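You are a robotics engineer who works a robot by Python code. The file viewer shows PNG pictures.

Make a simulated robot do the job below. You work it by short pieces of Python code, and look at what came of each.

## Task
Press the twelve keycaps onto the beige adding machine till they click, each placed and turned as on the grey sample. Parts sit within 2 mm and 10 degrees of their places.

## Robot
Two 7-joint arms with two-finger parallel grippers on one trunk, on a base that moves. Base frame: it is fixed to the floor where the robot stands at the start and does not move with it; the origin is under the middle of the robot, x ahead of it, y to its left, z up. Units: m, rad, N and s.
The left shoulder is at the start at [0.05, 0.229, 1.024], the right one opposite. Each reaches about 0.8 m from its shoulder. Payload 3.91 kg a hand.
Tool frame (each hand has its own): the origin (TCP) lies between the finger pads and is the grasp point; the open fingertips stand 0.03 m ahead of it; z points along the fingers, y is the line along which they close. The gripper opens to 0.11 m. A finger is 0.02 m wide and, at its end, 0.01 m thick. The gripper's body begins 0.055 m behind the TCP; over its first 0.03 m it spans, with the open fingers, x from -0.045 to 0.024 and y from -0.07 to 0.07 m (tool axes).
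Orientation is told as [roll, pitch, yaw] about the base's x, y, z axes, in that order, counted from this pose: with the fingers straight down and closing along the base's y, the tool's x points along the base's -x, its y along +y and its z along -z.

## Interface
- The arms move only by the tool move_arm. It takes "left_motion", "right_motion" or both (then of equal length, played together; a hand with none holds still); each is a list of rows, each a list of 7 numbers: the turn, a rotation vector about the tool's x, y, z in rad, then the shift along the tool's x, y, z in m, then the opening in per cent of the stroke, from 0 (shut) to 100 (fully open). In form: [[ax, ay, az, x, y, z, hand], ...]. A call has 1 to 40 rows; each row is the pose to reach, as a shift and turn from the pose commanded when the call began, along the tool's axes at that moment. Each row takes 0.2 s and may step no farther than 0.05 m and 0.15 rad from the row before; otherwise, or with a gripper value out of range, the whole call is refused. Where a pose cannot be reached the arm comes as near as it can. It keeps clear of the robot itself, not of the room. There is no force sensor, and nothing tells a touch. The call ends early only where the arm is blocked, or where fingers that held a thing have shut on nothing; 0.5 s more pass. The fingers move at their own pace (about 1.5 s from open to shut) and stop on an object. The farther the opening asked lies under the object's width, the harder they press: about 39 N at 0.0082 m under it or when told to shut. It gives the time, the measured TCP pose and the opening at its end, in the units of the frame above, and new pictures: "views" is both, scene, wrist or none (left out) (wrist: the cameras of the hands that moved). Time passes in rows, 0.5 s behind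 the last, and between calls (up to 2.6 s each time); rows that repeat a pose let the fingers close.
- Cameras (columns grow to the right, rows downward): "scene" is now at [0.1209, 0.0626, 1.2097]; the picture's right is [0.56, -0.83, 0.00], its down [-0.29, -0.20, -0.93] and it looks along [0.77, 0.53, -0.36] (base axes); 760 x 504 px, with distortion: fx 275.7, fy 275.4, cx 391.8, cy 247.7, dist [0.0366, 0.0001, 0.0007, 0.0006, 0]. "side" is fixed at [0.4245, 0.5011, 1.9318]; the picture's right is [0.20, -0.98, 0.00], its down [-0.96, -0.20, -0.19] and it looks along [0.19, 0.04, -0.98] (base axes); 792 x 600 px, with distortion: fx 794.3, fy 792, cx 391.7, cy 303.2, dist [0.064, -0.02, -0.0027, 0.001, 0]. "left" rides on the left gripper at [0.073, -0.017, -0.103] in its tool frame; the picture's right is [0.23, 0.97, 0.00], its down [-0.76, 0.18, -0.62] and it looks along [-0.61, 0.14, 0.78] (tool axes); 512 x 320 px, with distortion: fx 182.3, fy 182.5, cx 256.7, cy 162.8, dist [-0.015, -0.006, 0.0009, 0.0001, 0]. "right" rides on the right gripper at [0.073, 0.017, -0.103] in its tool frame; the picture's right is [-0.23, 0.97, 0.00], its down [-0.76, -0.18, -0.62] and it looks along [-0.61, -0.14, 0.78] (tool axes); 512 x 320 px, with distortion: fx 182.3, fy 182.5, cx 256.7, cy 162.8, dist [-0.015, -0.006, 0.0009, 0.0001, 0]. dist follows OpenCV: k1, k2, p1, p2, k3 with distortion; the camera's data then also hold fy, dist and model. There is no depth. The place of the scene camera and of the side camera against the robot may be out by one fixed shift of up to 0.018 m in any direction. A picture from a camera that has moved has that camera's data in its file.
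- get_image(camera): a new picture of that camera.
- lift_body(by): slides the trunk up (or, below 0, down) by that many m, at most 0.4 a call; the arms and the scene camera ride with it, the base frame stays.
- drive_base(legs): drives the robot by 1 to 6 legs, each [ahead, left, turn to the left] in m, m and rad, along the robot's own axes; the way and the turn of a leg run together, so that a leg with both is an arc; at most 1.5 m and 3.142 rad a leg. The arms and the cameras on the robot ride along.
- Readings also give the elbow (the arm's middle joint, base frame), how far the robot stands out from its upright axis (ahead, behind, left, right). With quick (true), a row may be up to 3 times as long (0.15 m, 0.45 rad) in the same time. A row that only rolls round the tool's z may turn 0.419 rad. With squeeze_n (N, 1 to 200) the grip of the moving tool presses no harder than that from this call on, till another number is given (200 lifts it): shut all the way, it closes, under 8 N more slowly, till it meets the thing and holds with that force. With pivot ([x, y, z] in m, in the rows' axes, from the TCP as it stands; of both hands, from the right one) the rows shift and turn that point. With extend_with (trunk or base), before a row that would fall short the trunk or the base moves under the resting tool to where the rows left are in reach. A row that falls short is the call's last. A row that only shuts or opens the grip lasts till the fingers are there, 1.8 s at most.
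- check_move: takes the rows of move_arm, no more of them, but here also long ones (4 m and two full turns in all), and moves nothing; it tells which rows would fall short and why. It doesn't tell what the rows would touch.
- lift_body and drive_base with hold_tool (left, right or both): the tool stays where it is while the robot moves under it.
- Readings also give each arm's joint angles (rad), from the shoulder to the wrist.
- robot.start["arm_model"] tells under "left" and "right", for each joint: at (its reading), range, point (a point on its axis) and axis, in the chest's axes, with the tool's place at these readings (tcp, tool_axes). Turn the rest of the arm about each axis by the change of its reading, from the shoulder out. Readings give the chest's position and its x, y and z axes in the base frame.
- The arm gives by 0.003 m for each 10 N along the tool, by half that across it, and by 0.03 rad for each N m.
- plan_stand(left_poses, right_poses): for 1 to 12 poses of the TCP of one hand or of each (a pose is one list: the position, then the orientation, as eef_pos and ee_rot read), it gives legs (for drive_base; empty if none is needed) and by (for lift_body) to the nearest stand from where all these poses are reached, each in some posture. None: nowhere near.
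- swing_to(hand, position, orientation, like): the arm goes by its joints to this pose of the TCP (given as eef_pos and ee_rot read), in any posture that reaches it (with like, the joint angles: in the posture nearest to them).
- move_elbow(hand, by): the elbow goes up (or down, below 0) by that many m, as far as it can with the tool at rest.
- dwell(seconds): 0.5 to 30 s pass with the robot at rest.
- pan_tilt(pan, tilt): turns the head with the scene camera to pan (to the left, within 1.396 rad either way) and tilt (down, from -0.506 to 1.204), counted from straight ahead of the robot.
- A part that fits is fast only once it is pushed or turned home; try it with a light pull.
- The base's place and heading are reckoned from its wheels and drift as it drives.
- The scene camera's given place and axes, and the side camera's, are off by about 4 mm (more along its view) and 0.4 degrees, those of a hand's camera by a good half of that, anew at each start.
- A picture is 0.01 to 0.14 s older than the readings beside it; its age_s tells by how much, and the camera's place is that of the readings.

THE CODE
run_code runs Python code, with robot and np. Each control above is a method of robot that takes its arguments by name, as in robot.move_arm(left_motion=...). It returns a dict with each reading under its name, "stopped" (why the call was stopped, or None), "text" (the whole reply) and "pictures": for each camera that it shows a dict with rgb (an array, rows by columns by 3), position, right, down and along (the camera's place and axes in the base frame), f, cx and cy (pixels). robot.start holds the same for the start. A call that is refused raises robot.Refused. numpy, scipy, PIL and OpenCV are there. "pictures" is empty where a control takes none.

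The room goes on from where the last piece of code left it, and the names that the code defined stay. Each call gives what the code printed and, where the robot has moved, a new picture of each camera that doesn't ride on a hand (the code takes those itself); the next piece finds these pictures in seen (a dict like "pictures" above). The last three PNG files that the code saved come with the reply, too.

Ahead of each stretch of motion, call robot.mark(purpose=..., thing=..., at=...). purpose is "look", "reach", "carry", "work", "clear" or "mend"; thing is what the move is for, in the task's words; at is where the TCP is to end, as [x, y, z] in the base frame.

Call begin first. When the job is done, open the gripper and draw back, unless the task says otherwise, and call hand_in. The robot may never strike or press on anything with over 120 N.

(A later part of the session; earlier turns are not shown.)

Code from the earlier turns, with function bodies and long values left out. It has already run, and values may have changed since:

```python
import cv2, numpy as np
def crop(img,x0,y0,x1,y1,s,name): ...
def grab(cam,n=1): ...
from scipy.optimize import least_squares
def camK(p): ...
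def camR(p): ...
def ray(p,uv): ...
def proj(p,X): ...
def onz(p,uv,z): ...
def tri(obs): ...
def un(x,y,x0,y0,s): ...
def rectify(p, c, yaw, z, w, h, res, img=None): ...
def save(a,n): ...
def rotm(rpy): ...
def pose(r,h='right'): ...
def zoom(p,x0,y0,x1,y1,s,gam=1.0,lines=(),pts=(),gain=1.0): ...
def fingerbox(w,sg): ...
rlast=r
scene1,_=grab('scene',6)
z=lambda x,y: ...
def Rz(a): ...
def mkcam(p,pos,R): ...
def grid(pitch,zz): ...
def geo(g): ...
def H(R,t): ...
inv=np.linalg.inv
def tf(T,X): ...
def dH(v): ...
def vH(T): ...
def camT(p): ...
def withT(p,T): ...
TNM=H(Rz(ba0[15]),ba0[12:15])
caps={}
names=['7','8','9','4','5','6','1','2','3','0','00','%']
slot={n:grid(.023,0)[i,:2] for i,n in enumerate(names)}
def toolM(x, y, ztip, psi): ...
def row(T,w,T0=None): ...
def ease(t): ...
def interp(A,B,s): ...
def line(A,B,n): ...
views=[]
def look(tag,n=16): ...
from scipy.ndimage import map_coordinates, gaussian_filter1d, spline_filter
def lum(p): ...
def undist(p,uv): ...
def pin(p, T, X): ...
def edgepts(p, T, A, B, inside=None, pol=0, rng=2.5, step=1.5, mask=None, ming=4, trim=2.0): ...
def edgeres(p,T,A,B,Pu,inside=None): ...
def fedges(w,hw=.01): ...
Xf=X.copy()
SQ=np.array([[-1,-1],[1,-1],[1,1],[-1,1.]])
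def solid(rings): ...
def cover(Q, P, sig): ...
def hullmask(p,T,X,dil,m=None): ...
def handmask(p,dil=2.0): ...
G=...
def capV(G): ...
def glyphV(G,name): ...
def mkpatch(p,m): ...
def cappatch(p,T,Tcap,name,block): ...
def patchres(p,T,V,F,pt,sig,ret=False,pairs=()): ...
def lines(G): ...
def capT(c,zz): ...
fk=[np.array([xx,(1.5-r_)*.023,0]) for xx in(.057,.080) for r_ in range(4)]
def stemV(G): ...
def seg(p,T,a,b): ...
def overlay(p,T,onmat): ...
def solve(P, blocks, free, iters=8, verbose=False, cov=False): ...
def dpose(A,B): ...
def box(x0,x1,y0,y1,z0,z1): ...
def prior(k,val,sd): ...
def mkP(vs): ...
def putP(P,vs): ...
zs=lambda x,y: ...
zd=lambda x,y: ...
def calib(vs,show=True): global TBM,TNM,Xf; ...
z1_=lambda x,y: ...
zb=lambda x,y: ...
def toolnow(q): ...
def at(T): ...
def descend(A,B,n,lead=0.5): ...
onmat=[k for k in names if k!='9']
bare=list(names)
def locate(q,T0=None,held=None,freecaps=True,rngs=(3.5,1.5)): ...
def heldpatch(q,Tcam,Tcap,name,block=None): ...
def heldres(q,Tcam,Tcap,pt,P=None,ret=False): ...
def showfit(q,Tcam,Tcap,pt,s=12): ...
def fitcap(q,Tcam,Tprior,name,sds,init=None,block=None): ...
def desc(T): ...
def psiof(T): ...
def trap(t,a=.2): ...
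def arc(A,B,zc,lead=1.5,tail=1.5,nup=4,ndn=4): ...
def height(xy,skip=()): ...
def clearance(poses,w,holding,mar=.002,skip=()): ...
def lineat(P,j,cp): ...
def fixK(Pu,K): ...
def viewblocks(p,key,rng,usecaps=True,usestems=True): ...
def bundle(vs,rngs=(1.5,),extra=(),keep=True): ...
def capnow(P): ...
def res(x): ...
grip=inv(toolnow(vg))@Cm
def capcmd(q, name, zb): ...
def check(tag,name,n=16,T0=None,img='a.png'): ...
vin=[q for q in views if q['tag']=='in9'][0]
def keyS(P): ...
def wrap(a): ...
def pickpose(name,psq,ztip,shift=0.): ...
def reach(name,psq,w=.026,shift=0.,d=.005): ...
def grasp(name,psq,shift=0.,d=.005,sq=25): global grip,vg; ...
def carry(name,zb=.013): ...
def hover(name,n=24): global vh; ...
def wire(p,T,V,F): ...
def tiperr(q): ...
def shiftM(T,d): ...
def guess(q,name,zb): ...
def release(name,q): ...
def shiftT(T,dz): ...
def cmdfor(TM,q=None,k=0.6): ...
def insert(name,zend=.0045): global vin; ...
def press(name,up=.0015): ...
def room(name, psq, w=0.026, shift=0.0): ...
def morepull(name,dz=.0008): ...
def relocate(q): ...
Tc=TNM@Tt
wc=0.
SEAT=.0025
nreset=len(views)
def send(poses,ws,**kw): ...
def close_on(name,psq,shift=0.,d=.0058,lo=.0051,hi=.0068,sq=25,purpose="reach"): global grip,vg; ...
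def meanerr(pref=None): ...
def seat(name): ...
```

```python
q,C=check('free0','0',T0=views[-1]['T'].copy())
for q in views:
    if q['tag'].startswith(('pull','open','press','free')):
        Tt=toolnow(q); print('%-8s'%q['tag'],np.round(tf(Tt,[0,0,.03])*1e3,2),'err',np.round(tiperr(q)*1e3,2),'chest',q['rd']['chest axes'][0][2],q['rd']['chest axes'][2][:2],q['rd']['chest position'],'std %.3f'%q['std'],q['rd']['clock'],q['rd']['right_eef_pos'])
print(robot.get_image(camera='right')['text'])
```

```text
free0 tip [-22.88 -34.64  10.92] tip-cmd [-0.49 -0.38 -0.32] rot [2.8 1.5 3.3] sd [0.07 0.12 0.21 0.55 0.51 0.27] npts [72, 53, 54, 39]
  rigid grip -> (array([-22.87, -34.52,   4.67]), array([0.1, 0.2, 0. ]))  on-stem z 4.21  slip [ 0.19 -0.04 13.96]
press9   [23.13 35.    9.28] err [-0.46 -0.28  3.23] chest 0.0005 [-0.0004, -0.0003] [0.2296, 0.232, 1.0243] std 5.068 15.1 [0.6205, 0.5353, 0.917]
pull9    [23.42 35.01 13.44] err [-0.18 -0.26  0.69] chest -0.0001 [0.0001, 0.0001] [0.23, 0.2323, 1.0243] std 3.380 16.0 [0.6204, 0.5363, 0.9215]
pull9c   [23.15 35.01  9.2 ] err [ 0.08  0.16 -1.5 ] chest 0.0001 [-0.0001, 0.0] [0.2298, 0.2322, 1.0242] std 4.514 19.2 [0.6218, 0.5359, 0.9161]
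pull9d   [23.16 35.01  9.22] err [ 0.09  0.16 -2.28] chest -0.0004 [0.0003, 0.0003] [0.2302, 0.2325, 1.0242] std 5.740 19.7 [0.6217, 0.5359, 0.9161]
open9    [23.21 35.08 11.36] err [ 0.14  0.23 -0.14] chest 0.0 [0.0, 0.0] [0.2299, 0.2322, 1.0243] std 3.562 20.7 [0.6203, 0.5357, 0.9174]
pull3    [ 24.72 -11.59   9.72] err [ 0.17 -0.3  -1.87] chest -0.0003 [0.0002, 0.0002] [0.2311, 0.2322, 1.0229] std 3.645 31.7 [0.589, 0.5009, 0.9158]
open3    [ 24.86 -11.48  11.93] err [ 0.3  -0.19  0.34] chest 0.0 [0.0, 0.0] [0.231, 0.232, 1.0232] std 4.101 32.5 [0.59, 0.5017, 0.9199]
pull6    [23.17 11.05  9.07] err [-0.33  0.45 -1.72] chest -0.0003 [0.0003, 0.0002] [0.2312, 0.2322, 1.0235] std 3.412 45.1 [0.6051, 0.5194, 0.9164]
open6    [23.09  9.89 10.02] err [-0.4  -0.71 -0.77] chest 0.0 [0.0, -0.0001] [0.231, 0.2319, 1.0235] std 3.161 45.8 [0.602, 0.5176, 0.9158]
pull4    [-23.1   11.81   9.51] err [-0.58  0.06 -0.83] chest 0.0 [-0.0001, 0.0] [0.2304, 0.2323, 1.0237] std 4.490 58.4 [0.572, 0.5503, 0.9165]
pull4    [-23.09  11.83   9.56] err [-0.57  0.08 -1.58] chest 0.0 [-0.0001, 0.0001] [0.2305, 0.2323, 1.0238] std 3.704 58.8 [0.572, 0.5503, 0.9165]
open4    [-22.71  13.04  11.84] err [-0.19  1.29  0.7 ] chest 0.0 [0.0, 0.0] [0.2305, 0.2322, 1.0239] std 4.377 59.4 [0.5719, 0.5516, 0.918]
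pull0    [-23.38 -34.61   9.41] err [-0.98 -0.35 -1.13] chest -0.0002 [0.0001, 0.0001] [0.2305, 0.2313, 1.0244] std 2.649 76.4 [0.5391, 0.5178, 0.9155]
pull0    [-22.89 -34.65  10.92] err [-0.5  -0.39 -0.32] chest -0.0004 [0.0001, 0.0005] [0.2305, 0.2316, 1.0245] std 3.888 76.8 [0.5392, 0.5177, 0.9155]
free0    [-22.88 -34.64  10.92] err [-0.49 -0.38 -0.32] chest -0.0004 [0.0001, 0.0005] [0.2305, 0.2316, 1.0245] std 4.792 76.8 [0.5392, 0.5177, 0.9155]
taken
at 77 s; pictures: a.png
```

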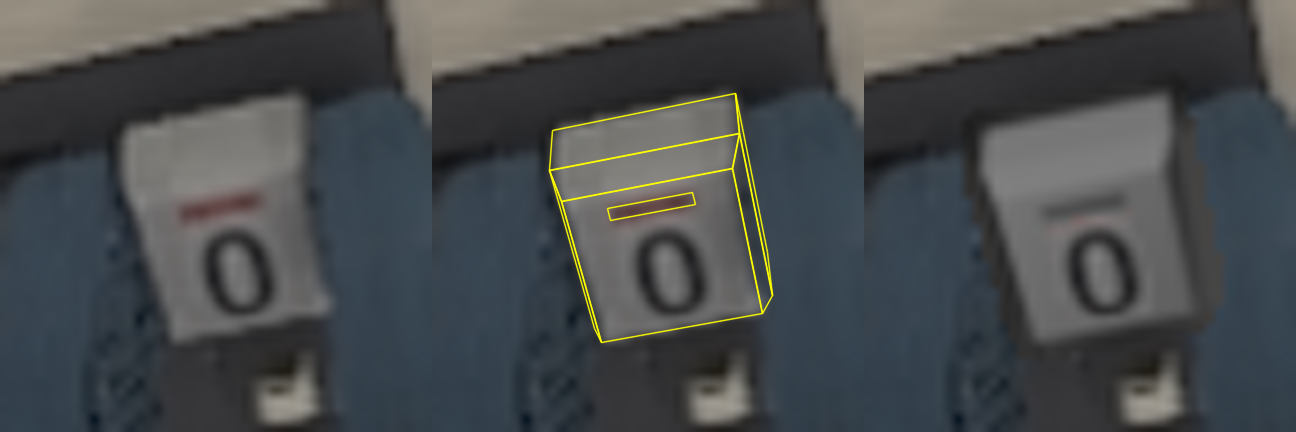

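```python
def topedges(q,key,rng,items,zk='zt'):
    B=[];T=q['T'];base=handmask(q,2.5);U=[]
    if q.get('held') is not None: base=base|hullmask(q,Xf,tf(q['held'],capV(G)[0]),3)
    for g in items:
        Q=np.c_[SQ*G['ht']+g[:2],np.zeros(4)]
        for i in range(4):
            e=np.array([Q[i],Q[(i+1)%4],Q.mean(0)]); a,b,ins=e+[0,0,.0146]
            u=edgepts(q,T,a,b,ins,-1,rng,1.5,mask=base,ming=5,trim=2)
            if len(u)>2:
                def f(P,e=e,Pu=undist(q,u)):
                    a,b,ins=e+[0,0,P[zk]]; return (edgeres(q,P[key],a,b,Pu,ins)-P['bk'])/.35
                B.append(([key,zk,'bk'],f,True));U.append(u)
    return B,U
for n_ in('9','3','6','4','0'):
    a=[q for q in views if q['tag']=='grip'+n_][-1]; b=[q for q in views if q['tag'].startswith('pull'+n_)][-1 if n_!='0' else 0]
    Cm,_,_,_=fitcap(a,a['T'],capT(caps[n_],G['mz']),n_,[.003,.003,.00005,.003,.003,.05])
    C=b['T']@inv(a['T'])@Cm
    P=mkP([b]);P.update(zt=.0146,bk=0.);B=viewblocks(b,'T0',1.5)+topedges(b,'T0',1.5,fk+[slot[k] for k in names if k not in b['bare']])[0]+[prior('zt',.0146,.0001)]
    c,sd=solve(P,B,['T0','zt','bk']); C2=P['T0']@inv(a['T'])@Cm
    print(n_,np.round((C[:3,3]-np.r_[slot[n_],0])*1e3,2),np.round((C2[:3,3]-np.r_[slot[n_],0])*1e3,2),'zt',round(P['zt']*1e3,2),round(P['bk'],2),'tipz',round(tf(P['T0']@inv(Xf),[0,0,.03])[2]*1e3,2),np.round(sd['T0']*1e3,2))
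save(zoom(b,190,85,310,175,11,.6),'a.png')
sc,_=grab('scene',4); save(zoom(sc,320,255,400,320,16,0.6),'b.png')
```

```text
9 [0.26 0.04 2.58] [0.25 0.04 2.56] zt 14.81 -0.13 tipz 9.2 [0.03 0.04 0.04 0.28 0.16 0.09]
3 [-0.05 -0.05  2.34] [-0.05 -0.07  2.4 ] zt 14.58 0.11 tipz 9.78 [0.22 0.21 0.09 1.32 1.57 0.46]
6 [0.23 0.11 2.56] [0.18 0.13 2.49] zt 14.87 -0.12 tipz 9.0 [0.04 0.05 0.04 0.36 0.17 0.11]
4 [-0.21  0.01  2.51] [-0.23 -0.02  2.4 ] zt 14.84 -0.04 tipz 9.45 [0.07 0.07 0.09 0.48 0.4  0.21]
0 [-0.35  0.    3.16] [-0.38  0.    3.13] zt 14.74 -0.08 tipz 9.38 [0.06 0.12 0.17 0.55 0.44 0.25]
at 77 s; pictures: a.png, b.png
```

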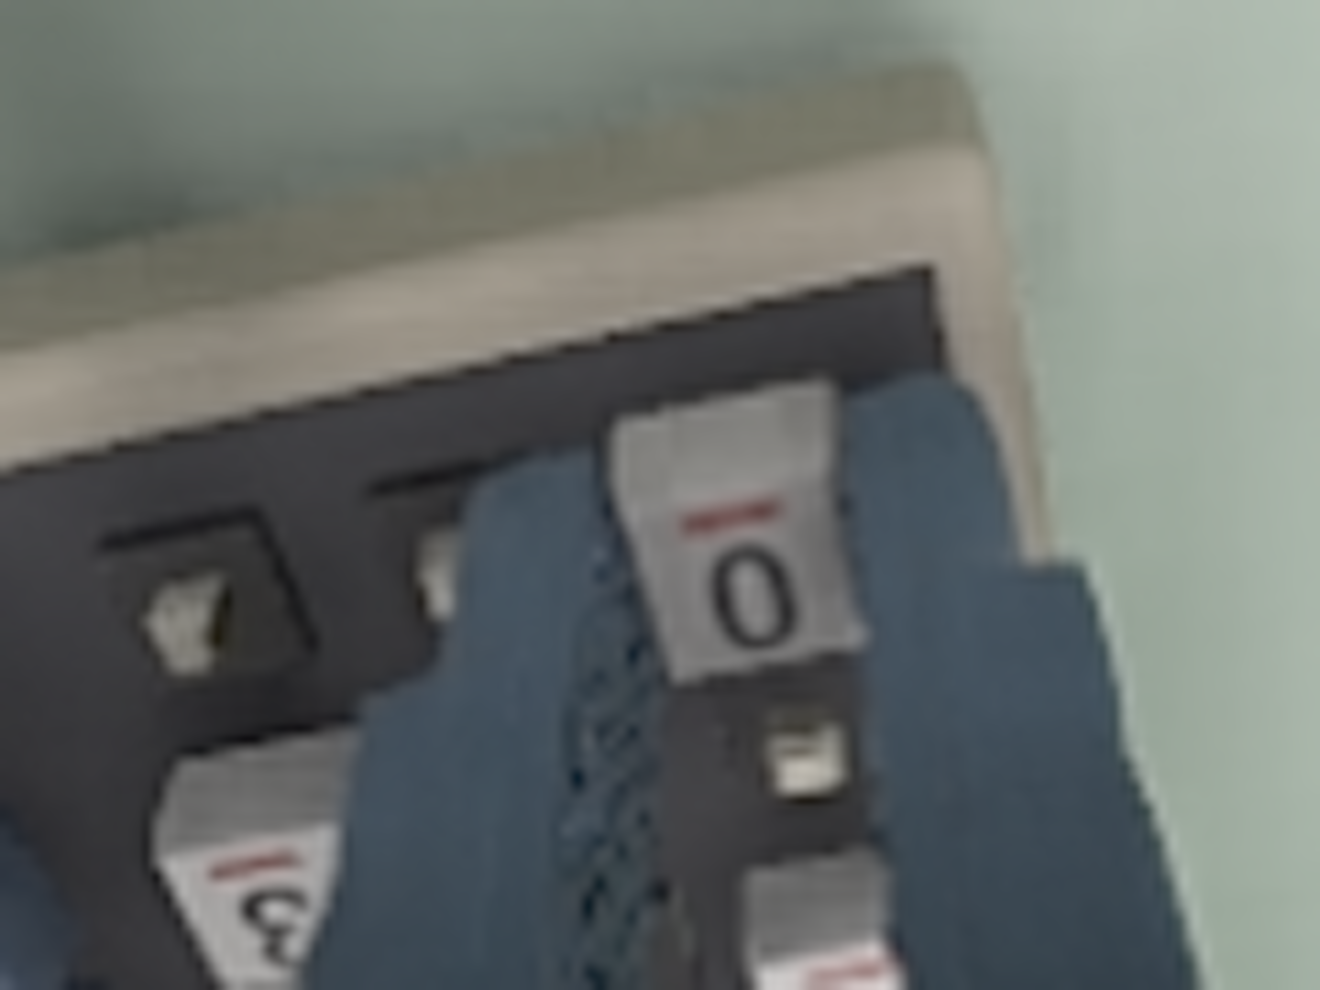

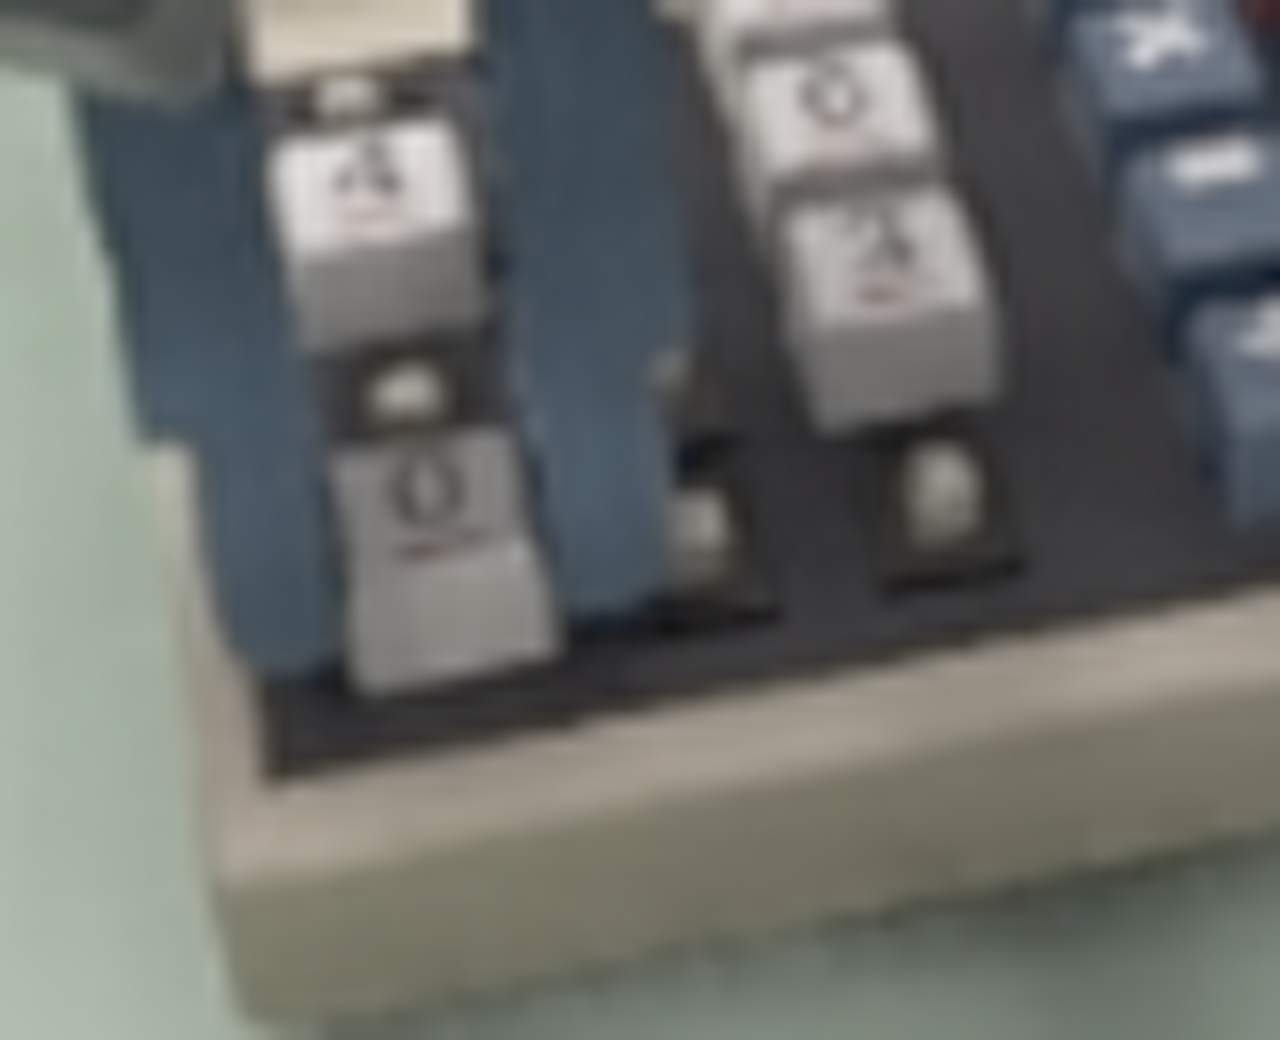

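```python
def flow(A,B,x0,y0,x1,y1):
    from scipy.ndimage import gaussian_filter
    a=gaussian_filter(lum(A),.8);b=gaussian_filter(lum(B),.8); yy,xx=np.mgrid[y0:y1,x0:x1]; t=a[y0:y1,x0:x1].ravel()
    s=least_squares(lambda x:map_coordinates(b,[yy+x[1],xx+x[0]],order=3).ravel()*x[2]+x[3]-t,[0.01,0.01,1,0],diff_step=None,loss='soft_l1',f_scale=3)
    return np.round(s.x[:2],2)
p0=[q for q in views if q['tag']=='pull0'][0]; f0=views[-1]; i0=[q for q in views if q['tag']=='in0'][0]
for nm,bx,X in(('plate corner',(268,104,282,115),[G['xl'],G['yf'],0]),('stem1',(259,149,268,159),[-.023,-.0115,.008]),('stem%',(201,134,214,148),[.023,-.0345,.007]),('plus',(167,145,181,158),[.057,-.0345,.0146]),('plate fr',(127,130,141,143),[G['xr'],G['yf'],0]),('mat',(103,122,119,138),lines(G)[4][0]),('glyph',(252,129,264,144),None)):
    pr=lambda A,B:None if X is None else np.round((proj(withT(B,B['T']),X)-proj(withT(A,A['T']),X))[0],2)
    print(nm,'pull->now',flow(p0,f0,*bx),pr(p0,f0),' in->pull',flow(i0,p0,*bx),pr(i0,p0),' in->now',flow(i0,f0,*bx),pr(i0,f0))
for nm,bx in(('machine FL',(327,305,345,324)),('machine FR',(424,282,440,305)),('mat FL',(447,286,462,299)),('mat FR',(538,268,554,283)),('sample',(185,335,205,352))):
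    print(nm,flow(scene1,sc,*bx))
```

```text
plate corner pull->now [ 0.31 -0.84] [ 0.42 -0.82]  in->pull [-0.37  0.52] [-0.5   0.58]  in->now [-0.06 -0.32] [-0.09 -0.24]
stem1 pull->now [ 0.65 -1.04] [ 0.49 -1.02]  in->pull [-0.56  0.66] [-0.6   0.67]  in->now [ 0.09 -0.35] [-0.12 -0.35]
stem% pull->now [ 0.88 -0.9 ] [ 0.87 -0.92]  in->pull [-1.01  0.28] [-0.83  0.47]  in->now [-0.11 -0.6 ] [ 0.04 -0.46]
plus pull->now [ 1.12 -0.96] [ 1.13 -0.97]  in->pull [-0.92  0.42] [-0.95  0.38]  in->now [ 0.2  -0.54] [ 0.18 -0.59]
plate fr pull->now [ 1.48 -0.7 ] [ 1.29 -0.78]  in->pull [-0.89  0.09] [-0.83  0.13]  in->now [ 0.55 -0.59] [ 0.46 -0.66]
mat pull->now [ 1.06 -0.59] [ 1.2 -0.6]  in->pull [-0.45 -0.12] [-0.56 -0.1 ]  in->now [ 0.59 -0.7 ] [ 0.64 -0.7 ]
glyph pull->now [0.01 0.02] None  in->pull [ 0.03 -0.  ] None  in->now [0.03 0.01] None
machine FL [ 0.01 -0.1 ]
machine FR [0.21 0.23]
mat FL [0.09 0.24]
mat FR [0.04 0.24]
sample [0.41 0.18]
at 77 s; pictures: none, as the robot has not moved
```

```python
vfree=views[-1]
ps=[capcmd(vfree,'0',zb*1e-3) for zb in(9,16,19,17,12,8,4,0,-3.5,-4.8)]
robot.mark(purpose="mend",thing="keycap 0",at=at(capcmd(vfree,'0',SEAT)))
r=send(ps,[0]*len(ps)); print(r['chest axes'],r['chest position'])
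vp,C=check('press0','0',T0=p0['T'].copy())
```

```text
rows 10 t 79.1 stopped None err [-0.9 -0.9  6.9 10.9 -1.1  4.6] w 0.0172 q [1.925, 0.325, -1.733, 1.71, -1.251, 1.475, -1.803]
[[0.7006, 0.7136, 0.0008], [-0.7136, 0.7006, -0.0003], [-0.0007, -0.0004, 1.0]] [0.2299, 0.231, 1.0243]
press0 tip [-23.38 -34.8    9.62] tip-cmd [-0.86 -0.56  7.85] rot [8.8 8.4 5.5] sd [0.07 0.12 0.2  0.54 0.52 0.27] npts [73, 52, 52, 39]
  rigid grip -> (array([-23.41, -34.64,   3.37]), array([0.1, 0.5, 0.4]))  on-stem z 2.61  slip [ 0.16 -0.06 16.76]
at 79 s; pictures: scene, side, a.png
```

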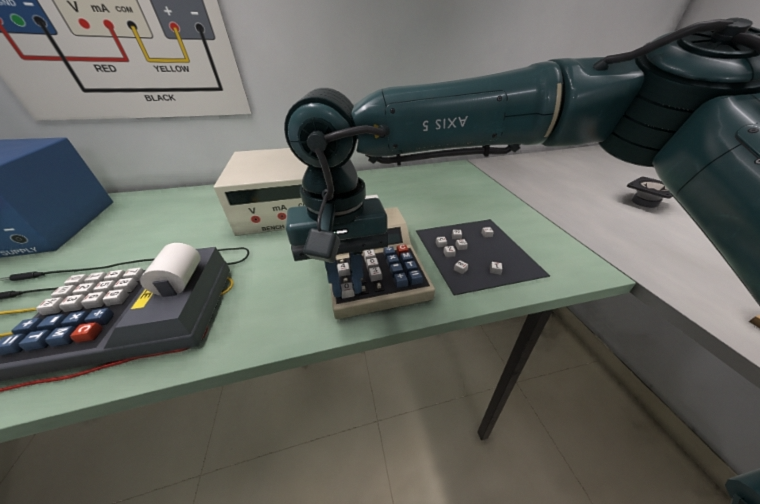

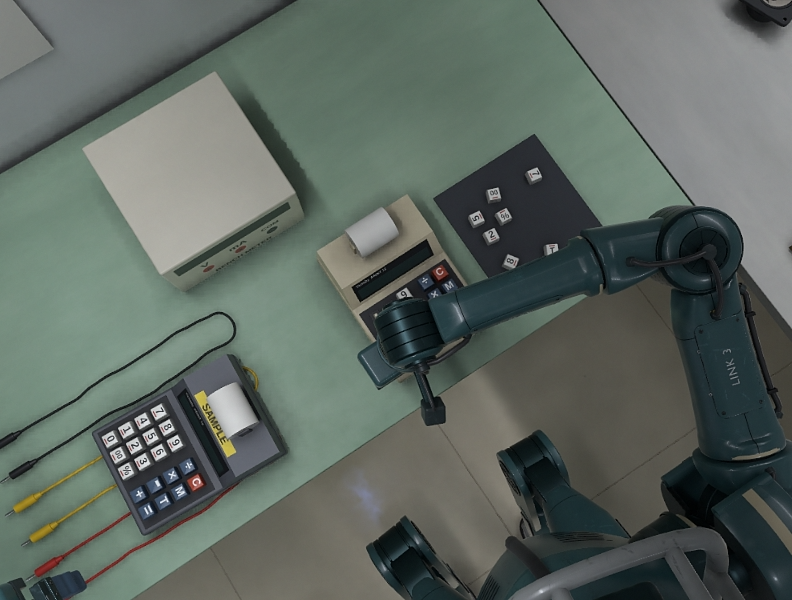

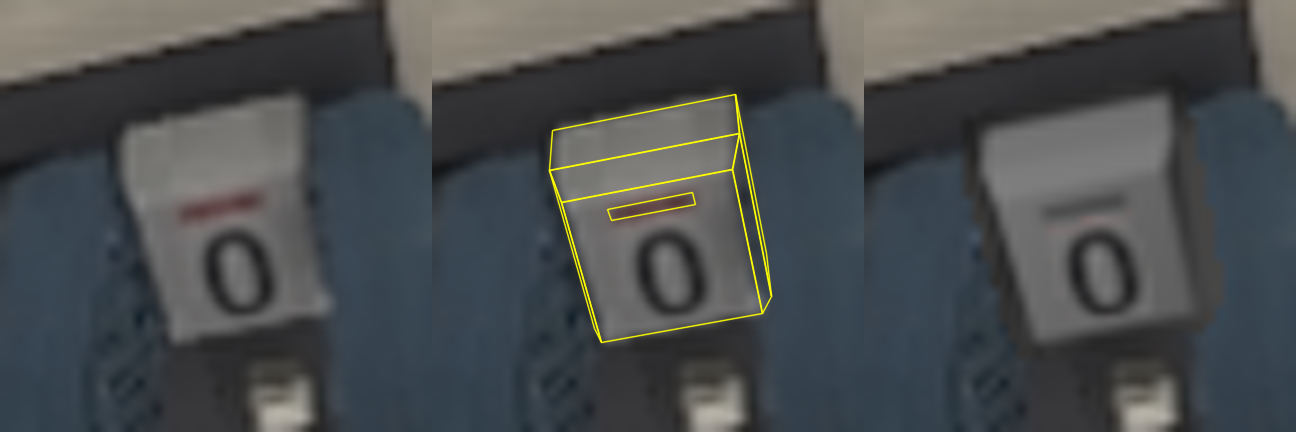

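```python
zn=tf(inv(TNM)@Tc,[0,0,.03])[2]
ps=[shiftM(Tc,[-.0002,0,z_*1e-3-zn]) for z_ in(5.5,9,10.35,10.35,10.35)]
robot.mark(purpose="work",thing="keycap 0",at=at(ps[-1]))
r=send(ps,[0]*len(ps)); print(r['chest axes'],r['chest position'])
q,C=check('pull0','0',T0=p0['T'].copy())
print(flow(p0,q,268,104,282,115),flow(p0,q,259,149,268,159))
if C[2,3]<.00335:
    release('0',q); bare.remove('0')
```

```text
rows 5 t 80.2 stopped None err [-0.7 -0.9 -1.6  4.6 -1.9  3.6] w 0.0172 q [1.925, 0.321, -1.731, 1.707, -1.248, 1.482, -1.801]
[[0.7006, 0.7136, -0.0005], [-0.7136, 0.7006, -0.0002], [0.0002, 0.0005, 1.0]] [0.2315, 0.2331, 1.0239]
pull0 tip [-23.28 -34.76   9.5 ] tip-cmd [-0.55 -0.52 -0.85] rot [4.  3.1 4.6] sd [0.07 0.12 0.21 0.53 0.52 0.27] npts [73, 52, 53, 39]
  rigid grip -> (array([-23.27, -34.63,   3.24]), array([0.1, 0.2, 0.1]))  on-stem z 2.59  slip [ 0.14 -0.07 15.15]
[0.01 0.13] [0.08 0.05]
rows 1 t 80.8 stopped None err [-1.5 -1.8 -1.   6.7 -2.5  5.6] w 0.0212 q [1.927, 0.325, -1.73, 1.712, -1.246, 1.482, -1.799]
open0 tip [-23.26 -36.07  10.44] tip-cmd [-0.54 -1.83  0.09] rot [4.4 4.6 5.3] sd [0.07 0.11 0.15 0.55 0.39 0.26] npts [72, 53, 53, 38]
  rigid grip -> (array([-23.27, -35.94,   4.19]), array([0.1, 0.3, 0.2]))  on-stem z 2.72  slip [-0.65 -0.03  3.56]
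SPRING BACK 0.95 mm
at 81 s; pictures: scene, side, a.png, c.png
```

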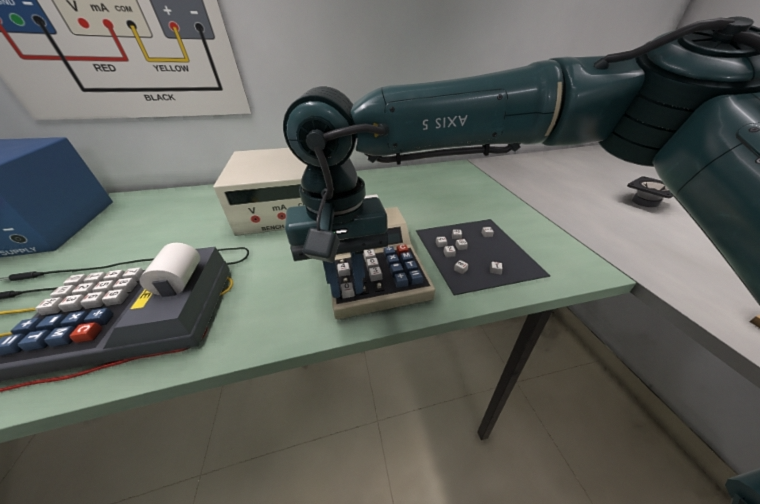

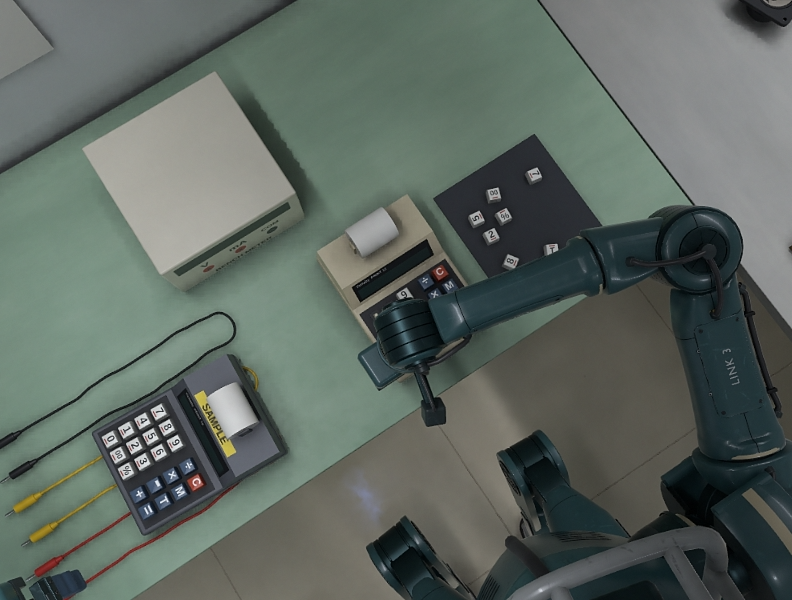

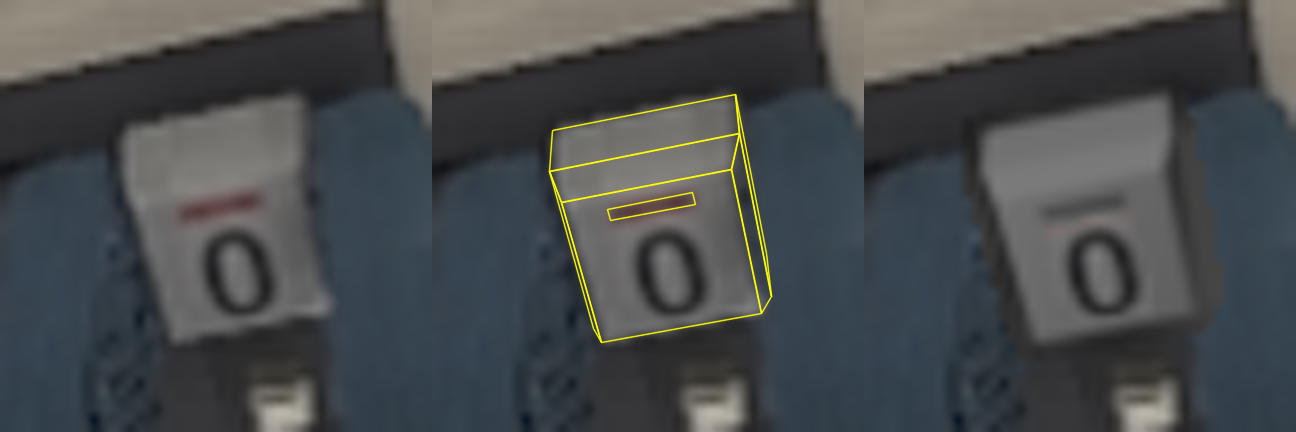

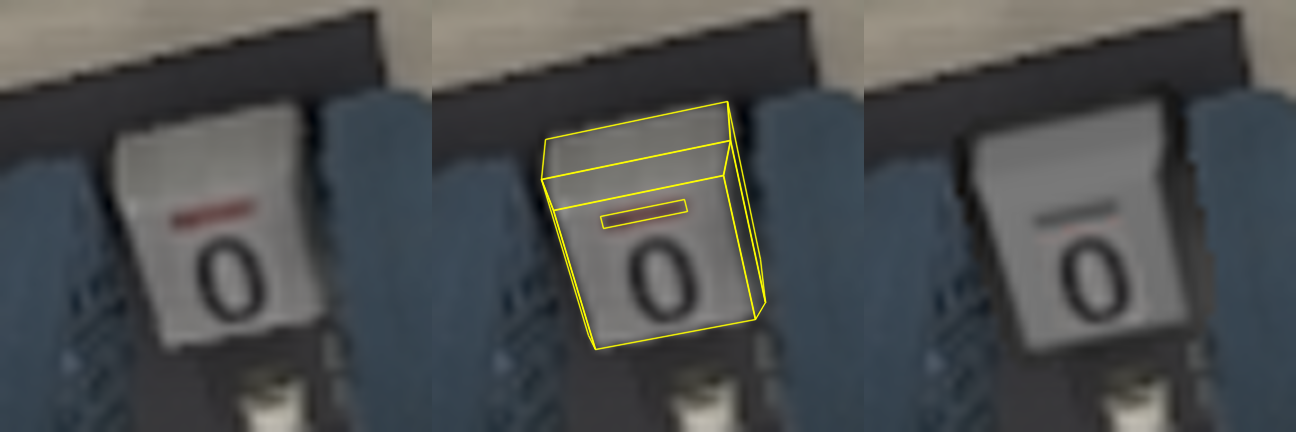

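```python
print(rlast['chest position'],rlast['robot x, y, heading'])
def topview(q,name,z=.0146,res=.0002,w=.016):
    im=rectify(withT(q,q['T']),slot[name],np.pi/2,z,w,w,res,img=q['avg']); return im
def topY(q,name,dx=0,dy=0,a=0,z=.0146):
    u,v_=np.meshgrid(np.arange(-5.4,5.41,.4)*1e-3,np.arange(-6.6,6.41,.4)*1e-3)
    X=tf(capT([slot[name][0]+dx,slot[name][1]+dy,a],z),np.c_[u.ravel(),v_.ravel(),np.zeros(u.size)])
    uv=proj(withT(q,q['T']),X); lum(q)
    return map_coordinates(q['Ys'],[uv[:,1],uv[:,0]],order=3,prefilter=False),u.ravel()*100,v_.ravel()*100
def capmove(a,b,name):
    t,u,v_=topY(a,name)
    def f(x):
        y=topY(b,name,x[0]*1e-3,x[1]*1e-3,np.radians(x[2]))[0]; A=np.c_[y,y*u,y*v_,np.ones(len(y))]
        return A@np.linalg.lstsq(A,t,rcond=None)[0]-t
    return np.round(least_squares(f,[.01,.01,.01]).x,2)
for n_ in('9','3','6','4','0'):
    a=[q for q in views if q['tag'].startswith('pull'+n_)][-1]; b=[q for q in views if q['tag']=='open'+n_][-1]
    print(n_,'cap moved',capmove(a,b,n_),'hand moved',np.round((tf(toolnow(b),[0,0,.025])-tf(toolnow(a),[0,0,.025]))*1e3,2))
```

```text
[0.2313, 0.2328, 1.0239] [0.2331, 0.2317, 0.792]
9 cap moved [ 0.01 -0.02 -0.17] hand moved [0.05 0.07 2.14]
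3 cap moved [-0.01  0.07  0.48] hand moved [0.15 0.13 2.22]
6 cap moved [-0.01 -0.03 -0.89] hand moved [-0.08 -1.16  0.95]
4 cap moved [ 0.06 -0.07 -0.27] hand moved [0.39 1.22 2.28]
0 cap moved [ 0.21 -0.01  0.5 ] hand moved [ 0.02 -1.31  0.95]
at 81 s; pictures: none, as the robot has not moved
```

```python
def fetch(name,psq,w=.026,shift=0.,d=.0058,**kw):
    print('room',room(name,psq,w,shift))
    B=shiftM(TNM@pickpose(name,psq,G['mz']+G['ch']-d,shift),-meanerr())
    ps=arc(Tc,B,.042,lead=1.5,tail=3,nup=4,ndn=6); cl=clearance(ps,w,False,mar=0.0005,skip=[k for k in bare if k not in onmat]); print('clear',cl,'psi',np.degrees(psiof(B)))
    assert cl[0]>.002 or cl[1]<.6
    robot.mark(purpose="reach",thing="keycap "+name,at=at(B))
    send(ps,[wc]*2+[w]*(len(ps)-2)); close_on(name,psq,shift,d,**kw)
def carry(name,zb=.013):
    B=TNM@capT([*slot[name],0],zb)@inv(grip)
    tip=tf(inv(TNM)@B,[0,0,.03])-meanerr(); B=TNM@toolM(*tip,psiof(B))
    ps=arc(Tc,B,.046,lead=1.5,tail=2.5,nup=4,ndn=5); cl=clearance(ps,.0176,True,skip=(name,)); print('clear',cl); assert cl[0]>.002
    robot.mark(purpose="carry",thing="keycap "+name,at=at(B))
    return send(ps,[0]*len(ps))
def press(name,up=.0009):
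    d=(tiperr(vin)-meanerr())*[.85,.85,.6]
    ps=[shiftM(capcmd(vin,name,SEAT+dz),d) for dz in(-.001,-.005,-.0064,-.0064,-.003,0,up,up)]
    robot.mark(purpose="work",thing="keycap "+name,at=at(capcmd(vin,name,SEAT)))
    r=send(ps,[0]*len(ps)); print('chest',r['chest axes'][0][2],r['chest position'])
    q,C=check('pull'+name,name,T0=guess(vin,name,SEAT+.0003),img='a.png')
    return q,C
print(meanerr()*1e3)
fetch('1',-180); carry('1'); hover('1')
```

```text
[-0.5869 -0.664  -0.1023]
room [(23.2, '8'), (47.8, '2')]
clear (0.0018, np.float64(0.1)) psi -27.931629416162295
rows 14 t 83.9 stopped None err [-1.6 -2.1 -0.3  1.7  4.1  7. ] w 0.0265 q [1.953, 1.025, -1.876, 1.881, -1.374, 1.534, -1.838]
low1 tip [233.71 -19.92 -19.02] tip-cmd [ 1.04 -1.37  0.1 ] rot [-5.5  8.3  6.8] sd [0.1  0.1  0.07 0.73 0.57 0.29] npts [10, 49, 109, 18, 84]
depth 5.60 to go [-1.63  0.71 -0.2 ]
rows 1 t 84.7 stopped None err [-1.6 -2.  -0.4  1.1  2.8 -0. ] w 0.0176 q [1.951, 1.025, -1.876, 1.881, -1.375, 1.534, -1.829]
grip1 tip [233.72 -19.73 -19.12] tip-cmd [ 1.05 -1.18 -0.  ] rot [-5.7  9.  -0.1] sd [0.11 0.11 0.08 0.77 0.56 0.3 ] npts [13, 48, 109, 21, 84]
cap shift [ 1.53 -0.68] grip (array([ 0.14, -0.01, 36.49]), array([ 89.4,  -0.3, 179.6])) 0.54 depth 5.70
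clear (0.0106, np.float64(26.0))
rows 26 t 90.2 stopped None err [-0.7 -1.5 -1.5 -2.6  2.3  5.2] w 0.0176 q [2.155, 0.225, -2.026, 1.595, -0.984, 1.302, 1.138]
hov1 tip [-22.36 -11.11  18.38] tip-cmd [ 0.24 -0.17 -1.18] rot [-4.  -4.5  0.8] sd [0.1  0.09 0.09 0.59 0.49 0.2 ] npts [100, 5, 17, 33, 48, 49]
cap (array([-22.34, -11.  ,  11.9 ]), array([ 0. , -0.6,  0. ])) slot [-23.  -11.5] slip [ 0.06 -0.01  1.07] chest -0.0001
at 90 s; pictures: scene, side, a.png, b.png
```

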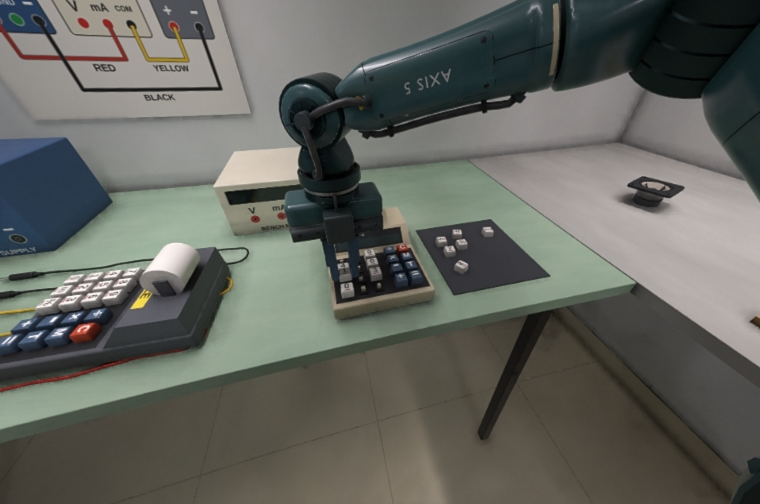

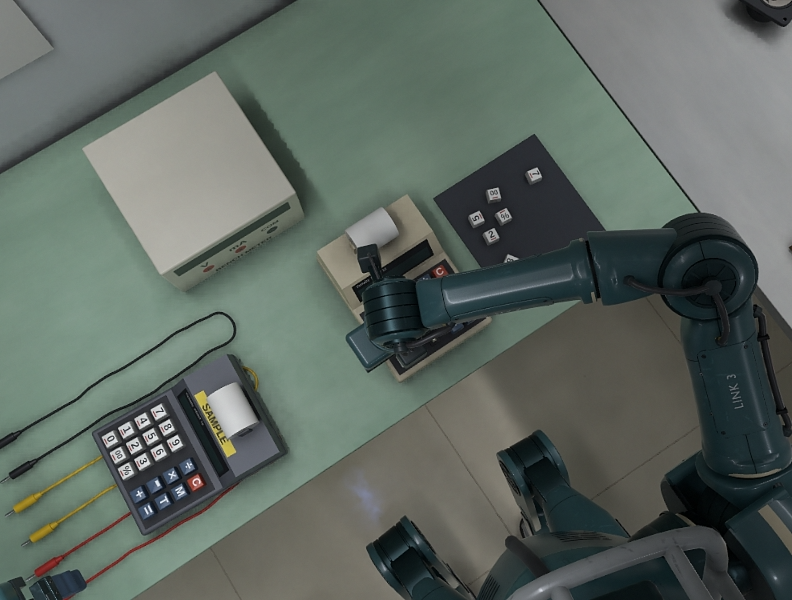

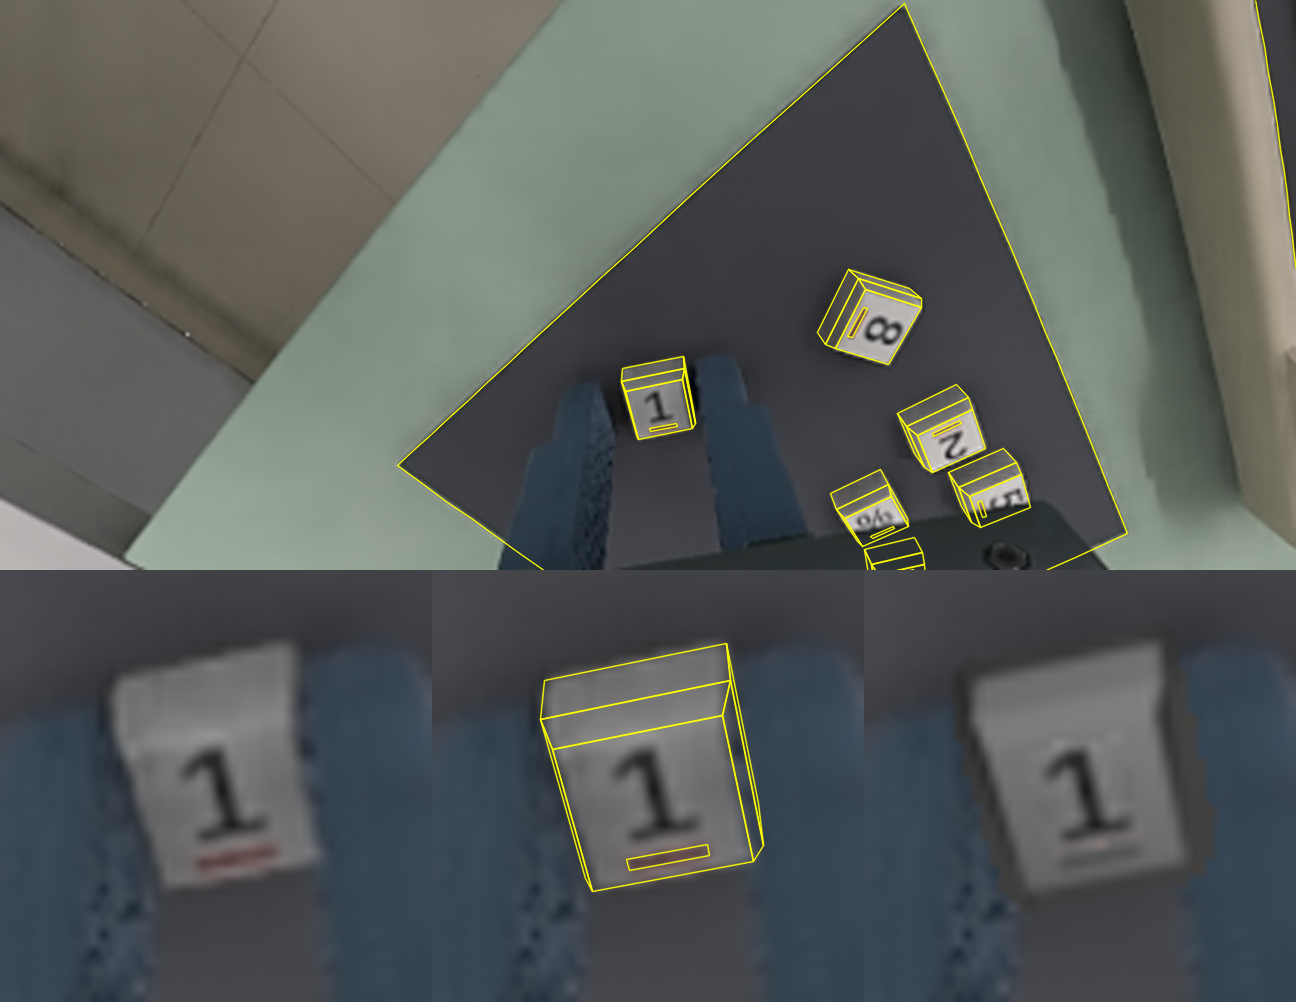

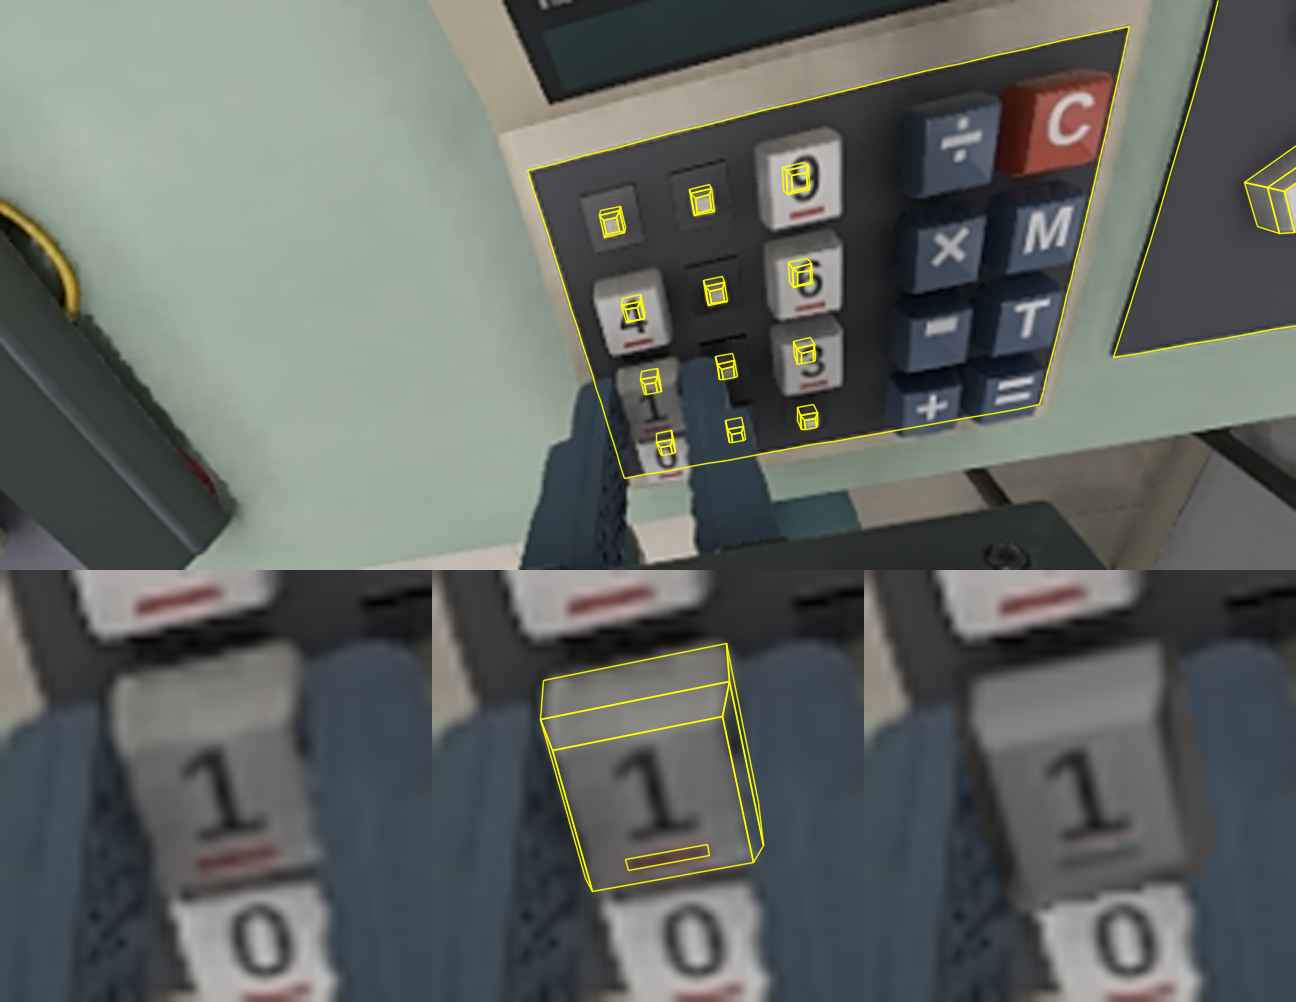

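```python
def seat(name):
    assert insert(name),'not in'
    q,C=press(name)
    assert C[2,3]<SEAT+.00035,'not down'
    sb=release(name,q); bare.remove(name); print('cap moved',capmove(q,views[-1],name),'hand moved',np.round((tf(toolnow(views[-1]),[0,0,.025])-tf(toolnow(q),[0,0,.025]))*1e3,2),'mean err',meanerr()*1e3)
seat('1')
```

```text
rows 4 t 91.4 stopped None err [-0.2 -1.  -1.5 -1.8  1.6  5.9] w 0.0176 q [2.143, 0.222, -2.033, 1.602, -0.995, 1.285, 1.145]
chest 0.0001
in1 tip [-23.27 -11.47  10.42] tip-cmd [-0.43 -0.38 -1.07] rot [-3.2 -4.4  2.4] sd [0.08 0.1  0.09 0.71 0.45 0.22] npts [106, 5, 19, 33, 45, 51]
  rigid grip -> (array([-23.26, -11.35,   3.93]), array([ 0.1, -0.6,  0. ]))  on-stem z 3.68  slip [-0.1  -0.01 -5.05]
rows 8 t 93.1 stopped None err [-1.8 -1.3 -0.3  0.3  2.3  0.5] w 0.0176 q [2.142, 0.225, -2.035, 1.609, -1.0, 1.279, 1.152]
chest 0.0001 [0.2313, 0.2327, 1.0238]
pull1 tip [-23.01 -11.81   8.94] tip-cmd [-0.34 -0.76 -1.6 ] rot [-1.1 -2.4  1.2] sd [0.08 0.1  0.09 0.7  0.45 0.21] npts [107, 5, 19, 34, 44, 51]
  rigid grip -> (array([-23.01, -11.68,   2.45]), array([-0.1, -0.5,  0.2]))  on-stem z 2.59  slip [ 0.22 -0.11  1.29]
rows 1 t 93.9 stopped None err [-0.8 -2.2 -0.3  0.3  2.3  0.5] w 0.0215 q [2.143, 0.225, -2.033, 1.609, -1.0, 1.281, 1.152]
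open1 tip [-22.93 -11.58  10.01] tip-cmd [-0.26 -0.53 -0.53] rot [-0.3 -2.8  1. ] sd [0.08 0.1  0.09 0.73 0.45 0.22] npts [106, 6, 18, 33, 45, 52]
  rigid grip -> (array([-22.92, -11.45,   3.52]), array([-0.1, -0.4,  0.1]))  on-stem z 2.75  slip [  0.51   0.17 -22.27]
SPRING BACK 1.07 mm
cap moved [ 0.02 -0.07 -0.04] hand moved [0.08 0.22 1.07] mean err [-0.3216 -0.5939 -0.3992]
at 94 s; pictures: scene, side, a.png, c.png
```

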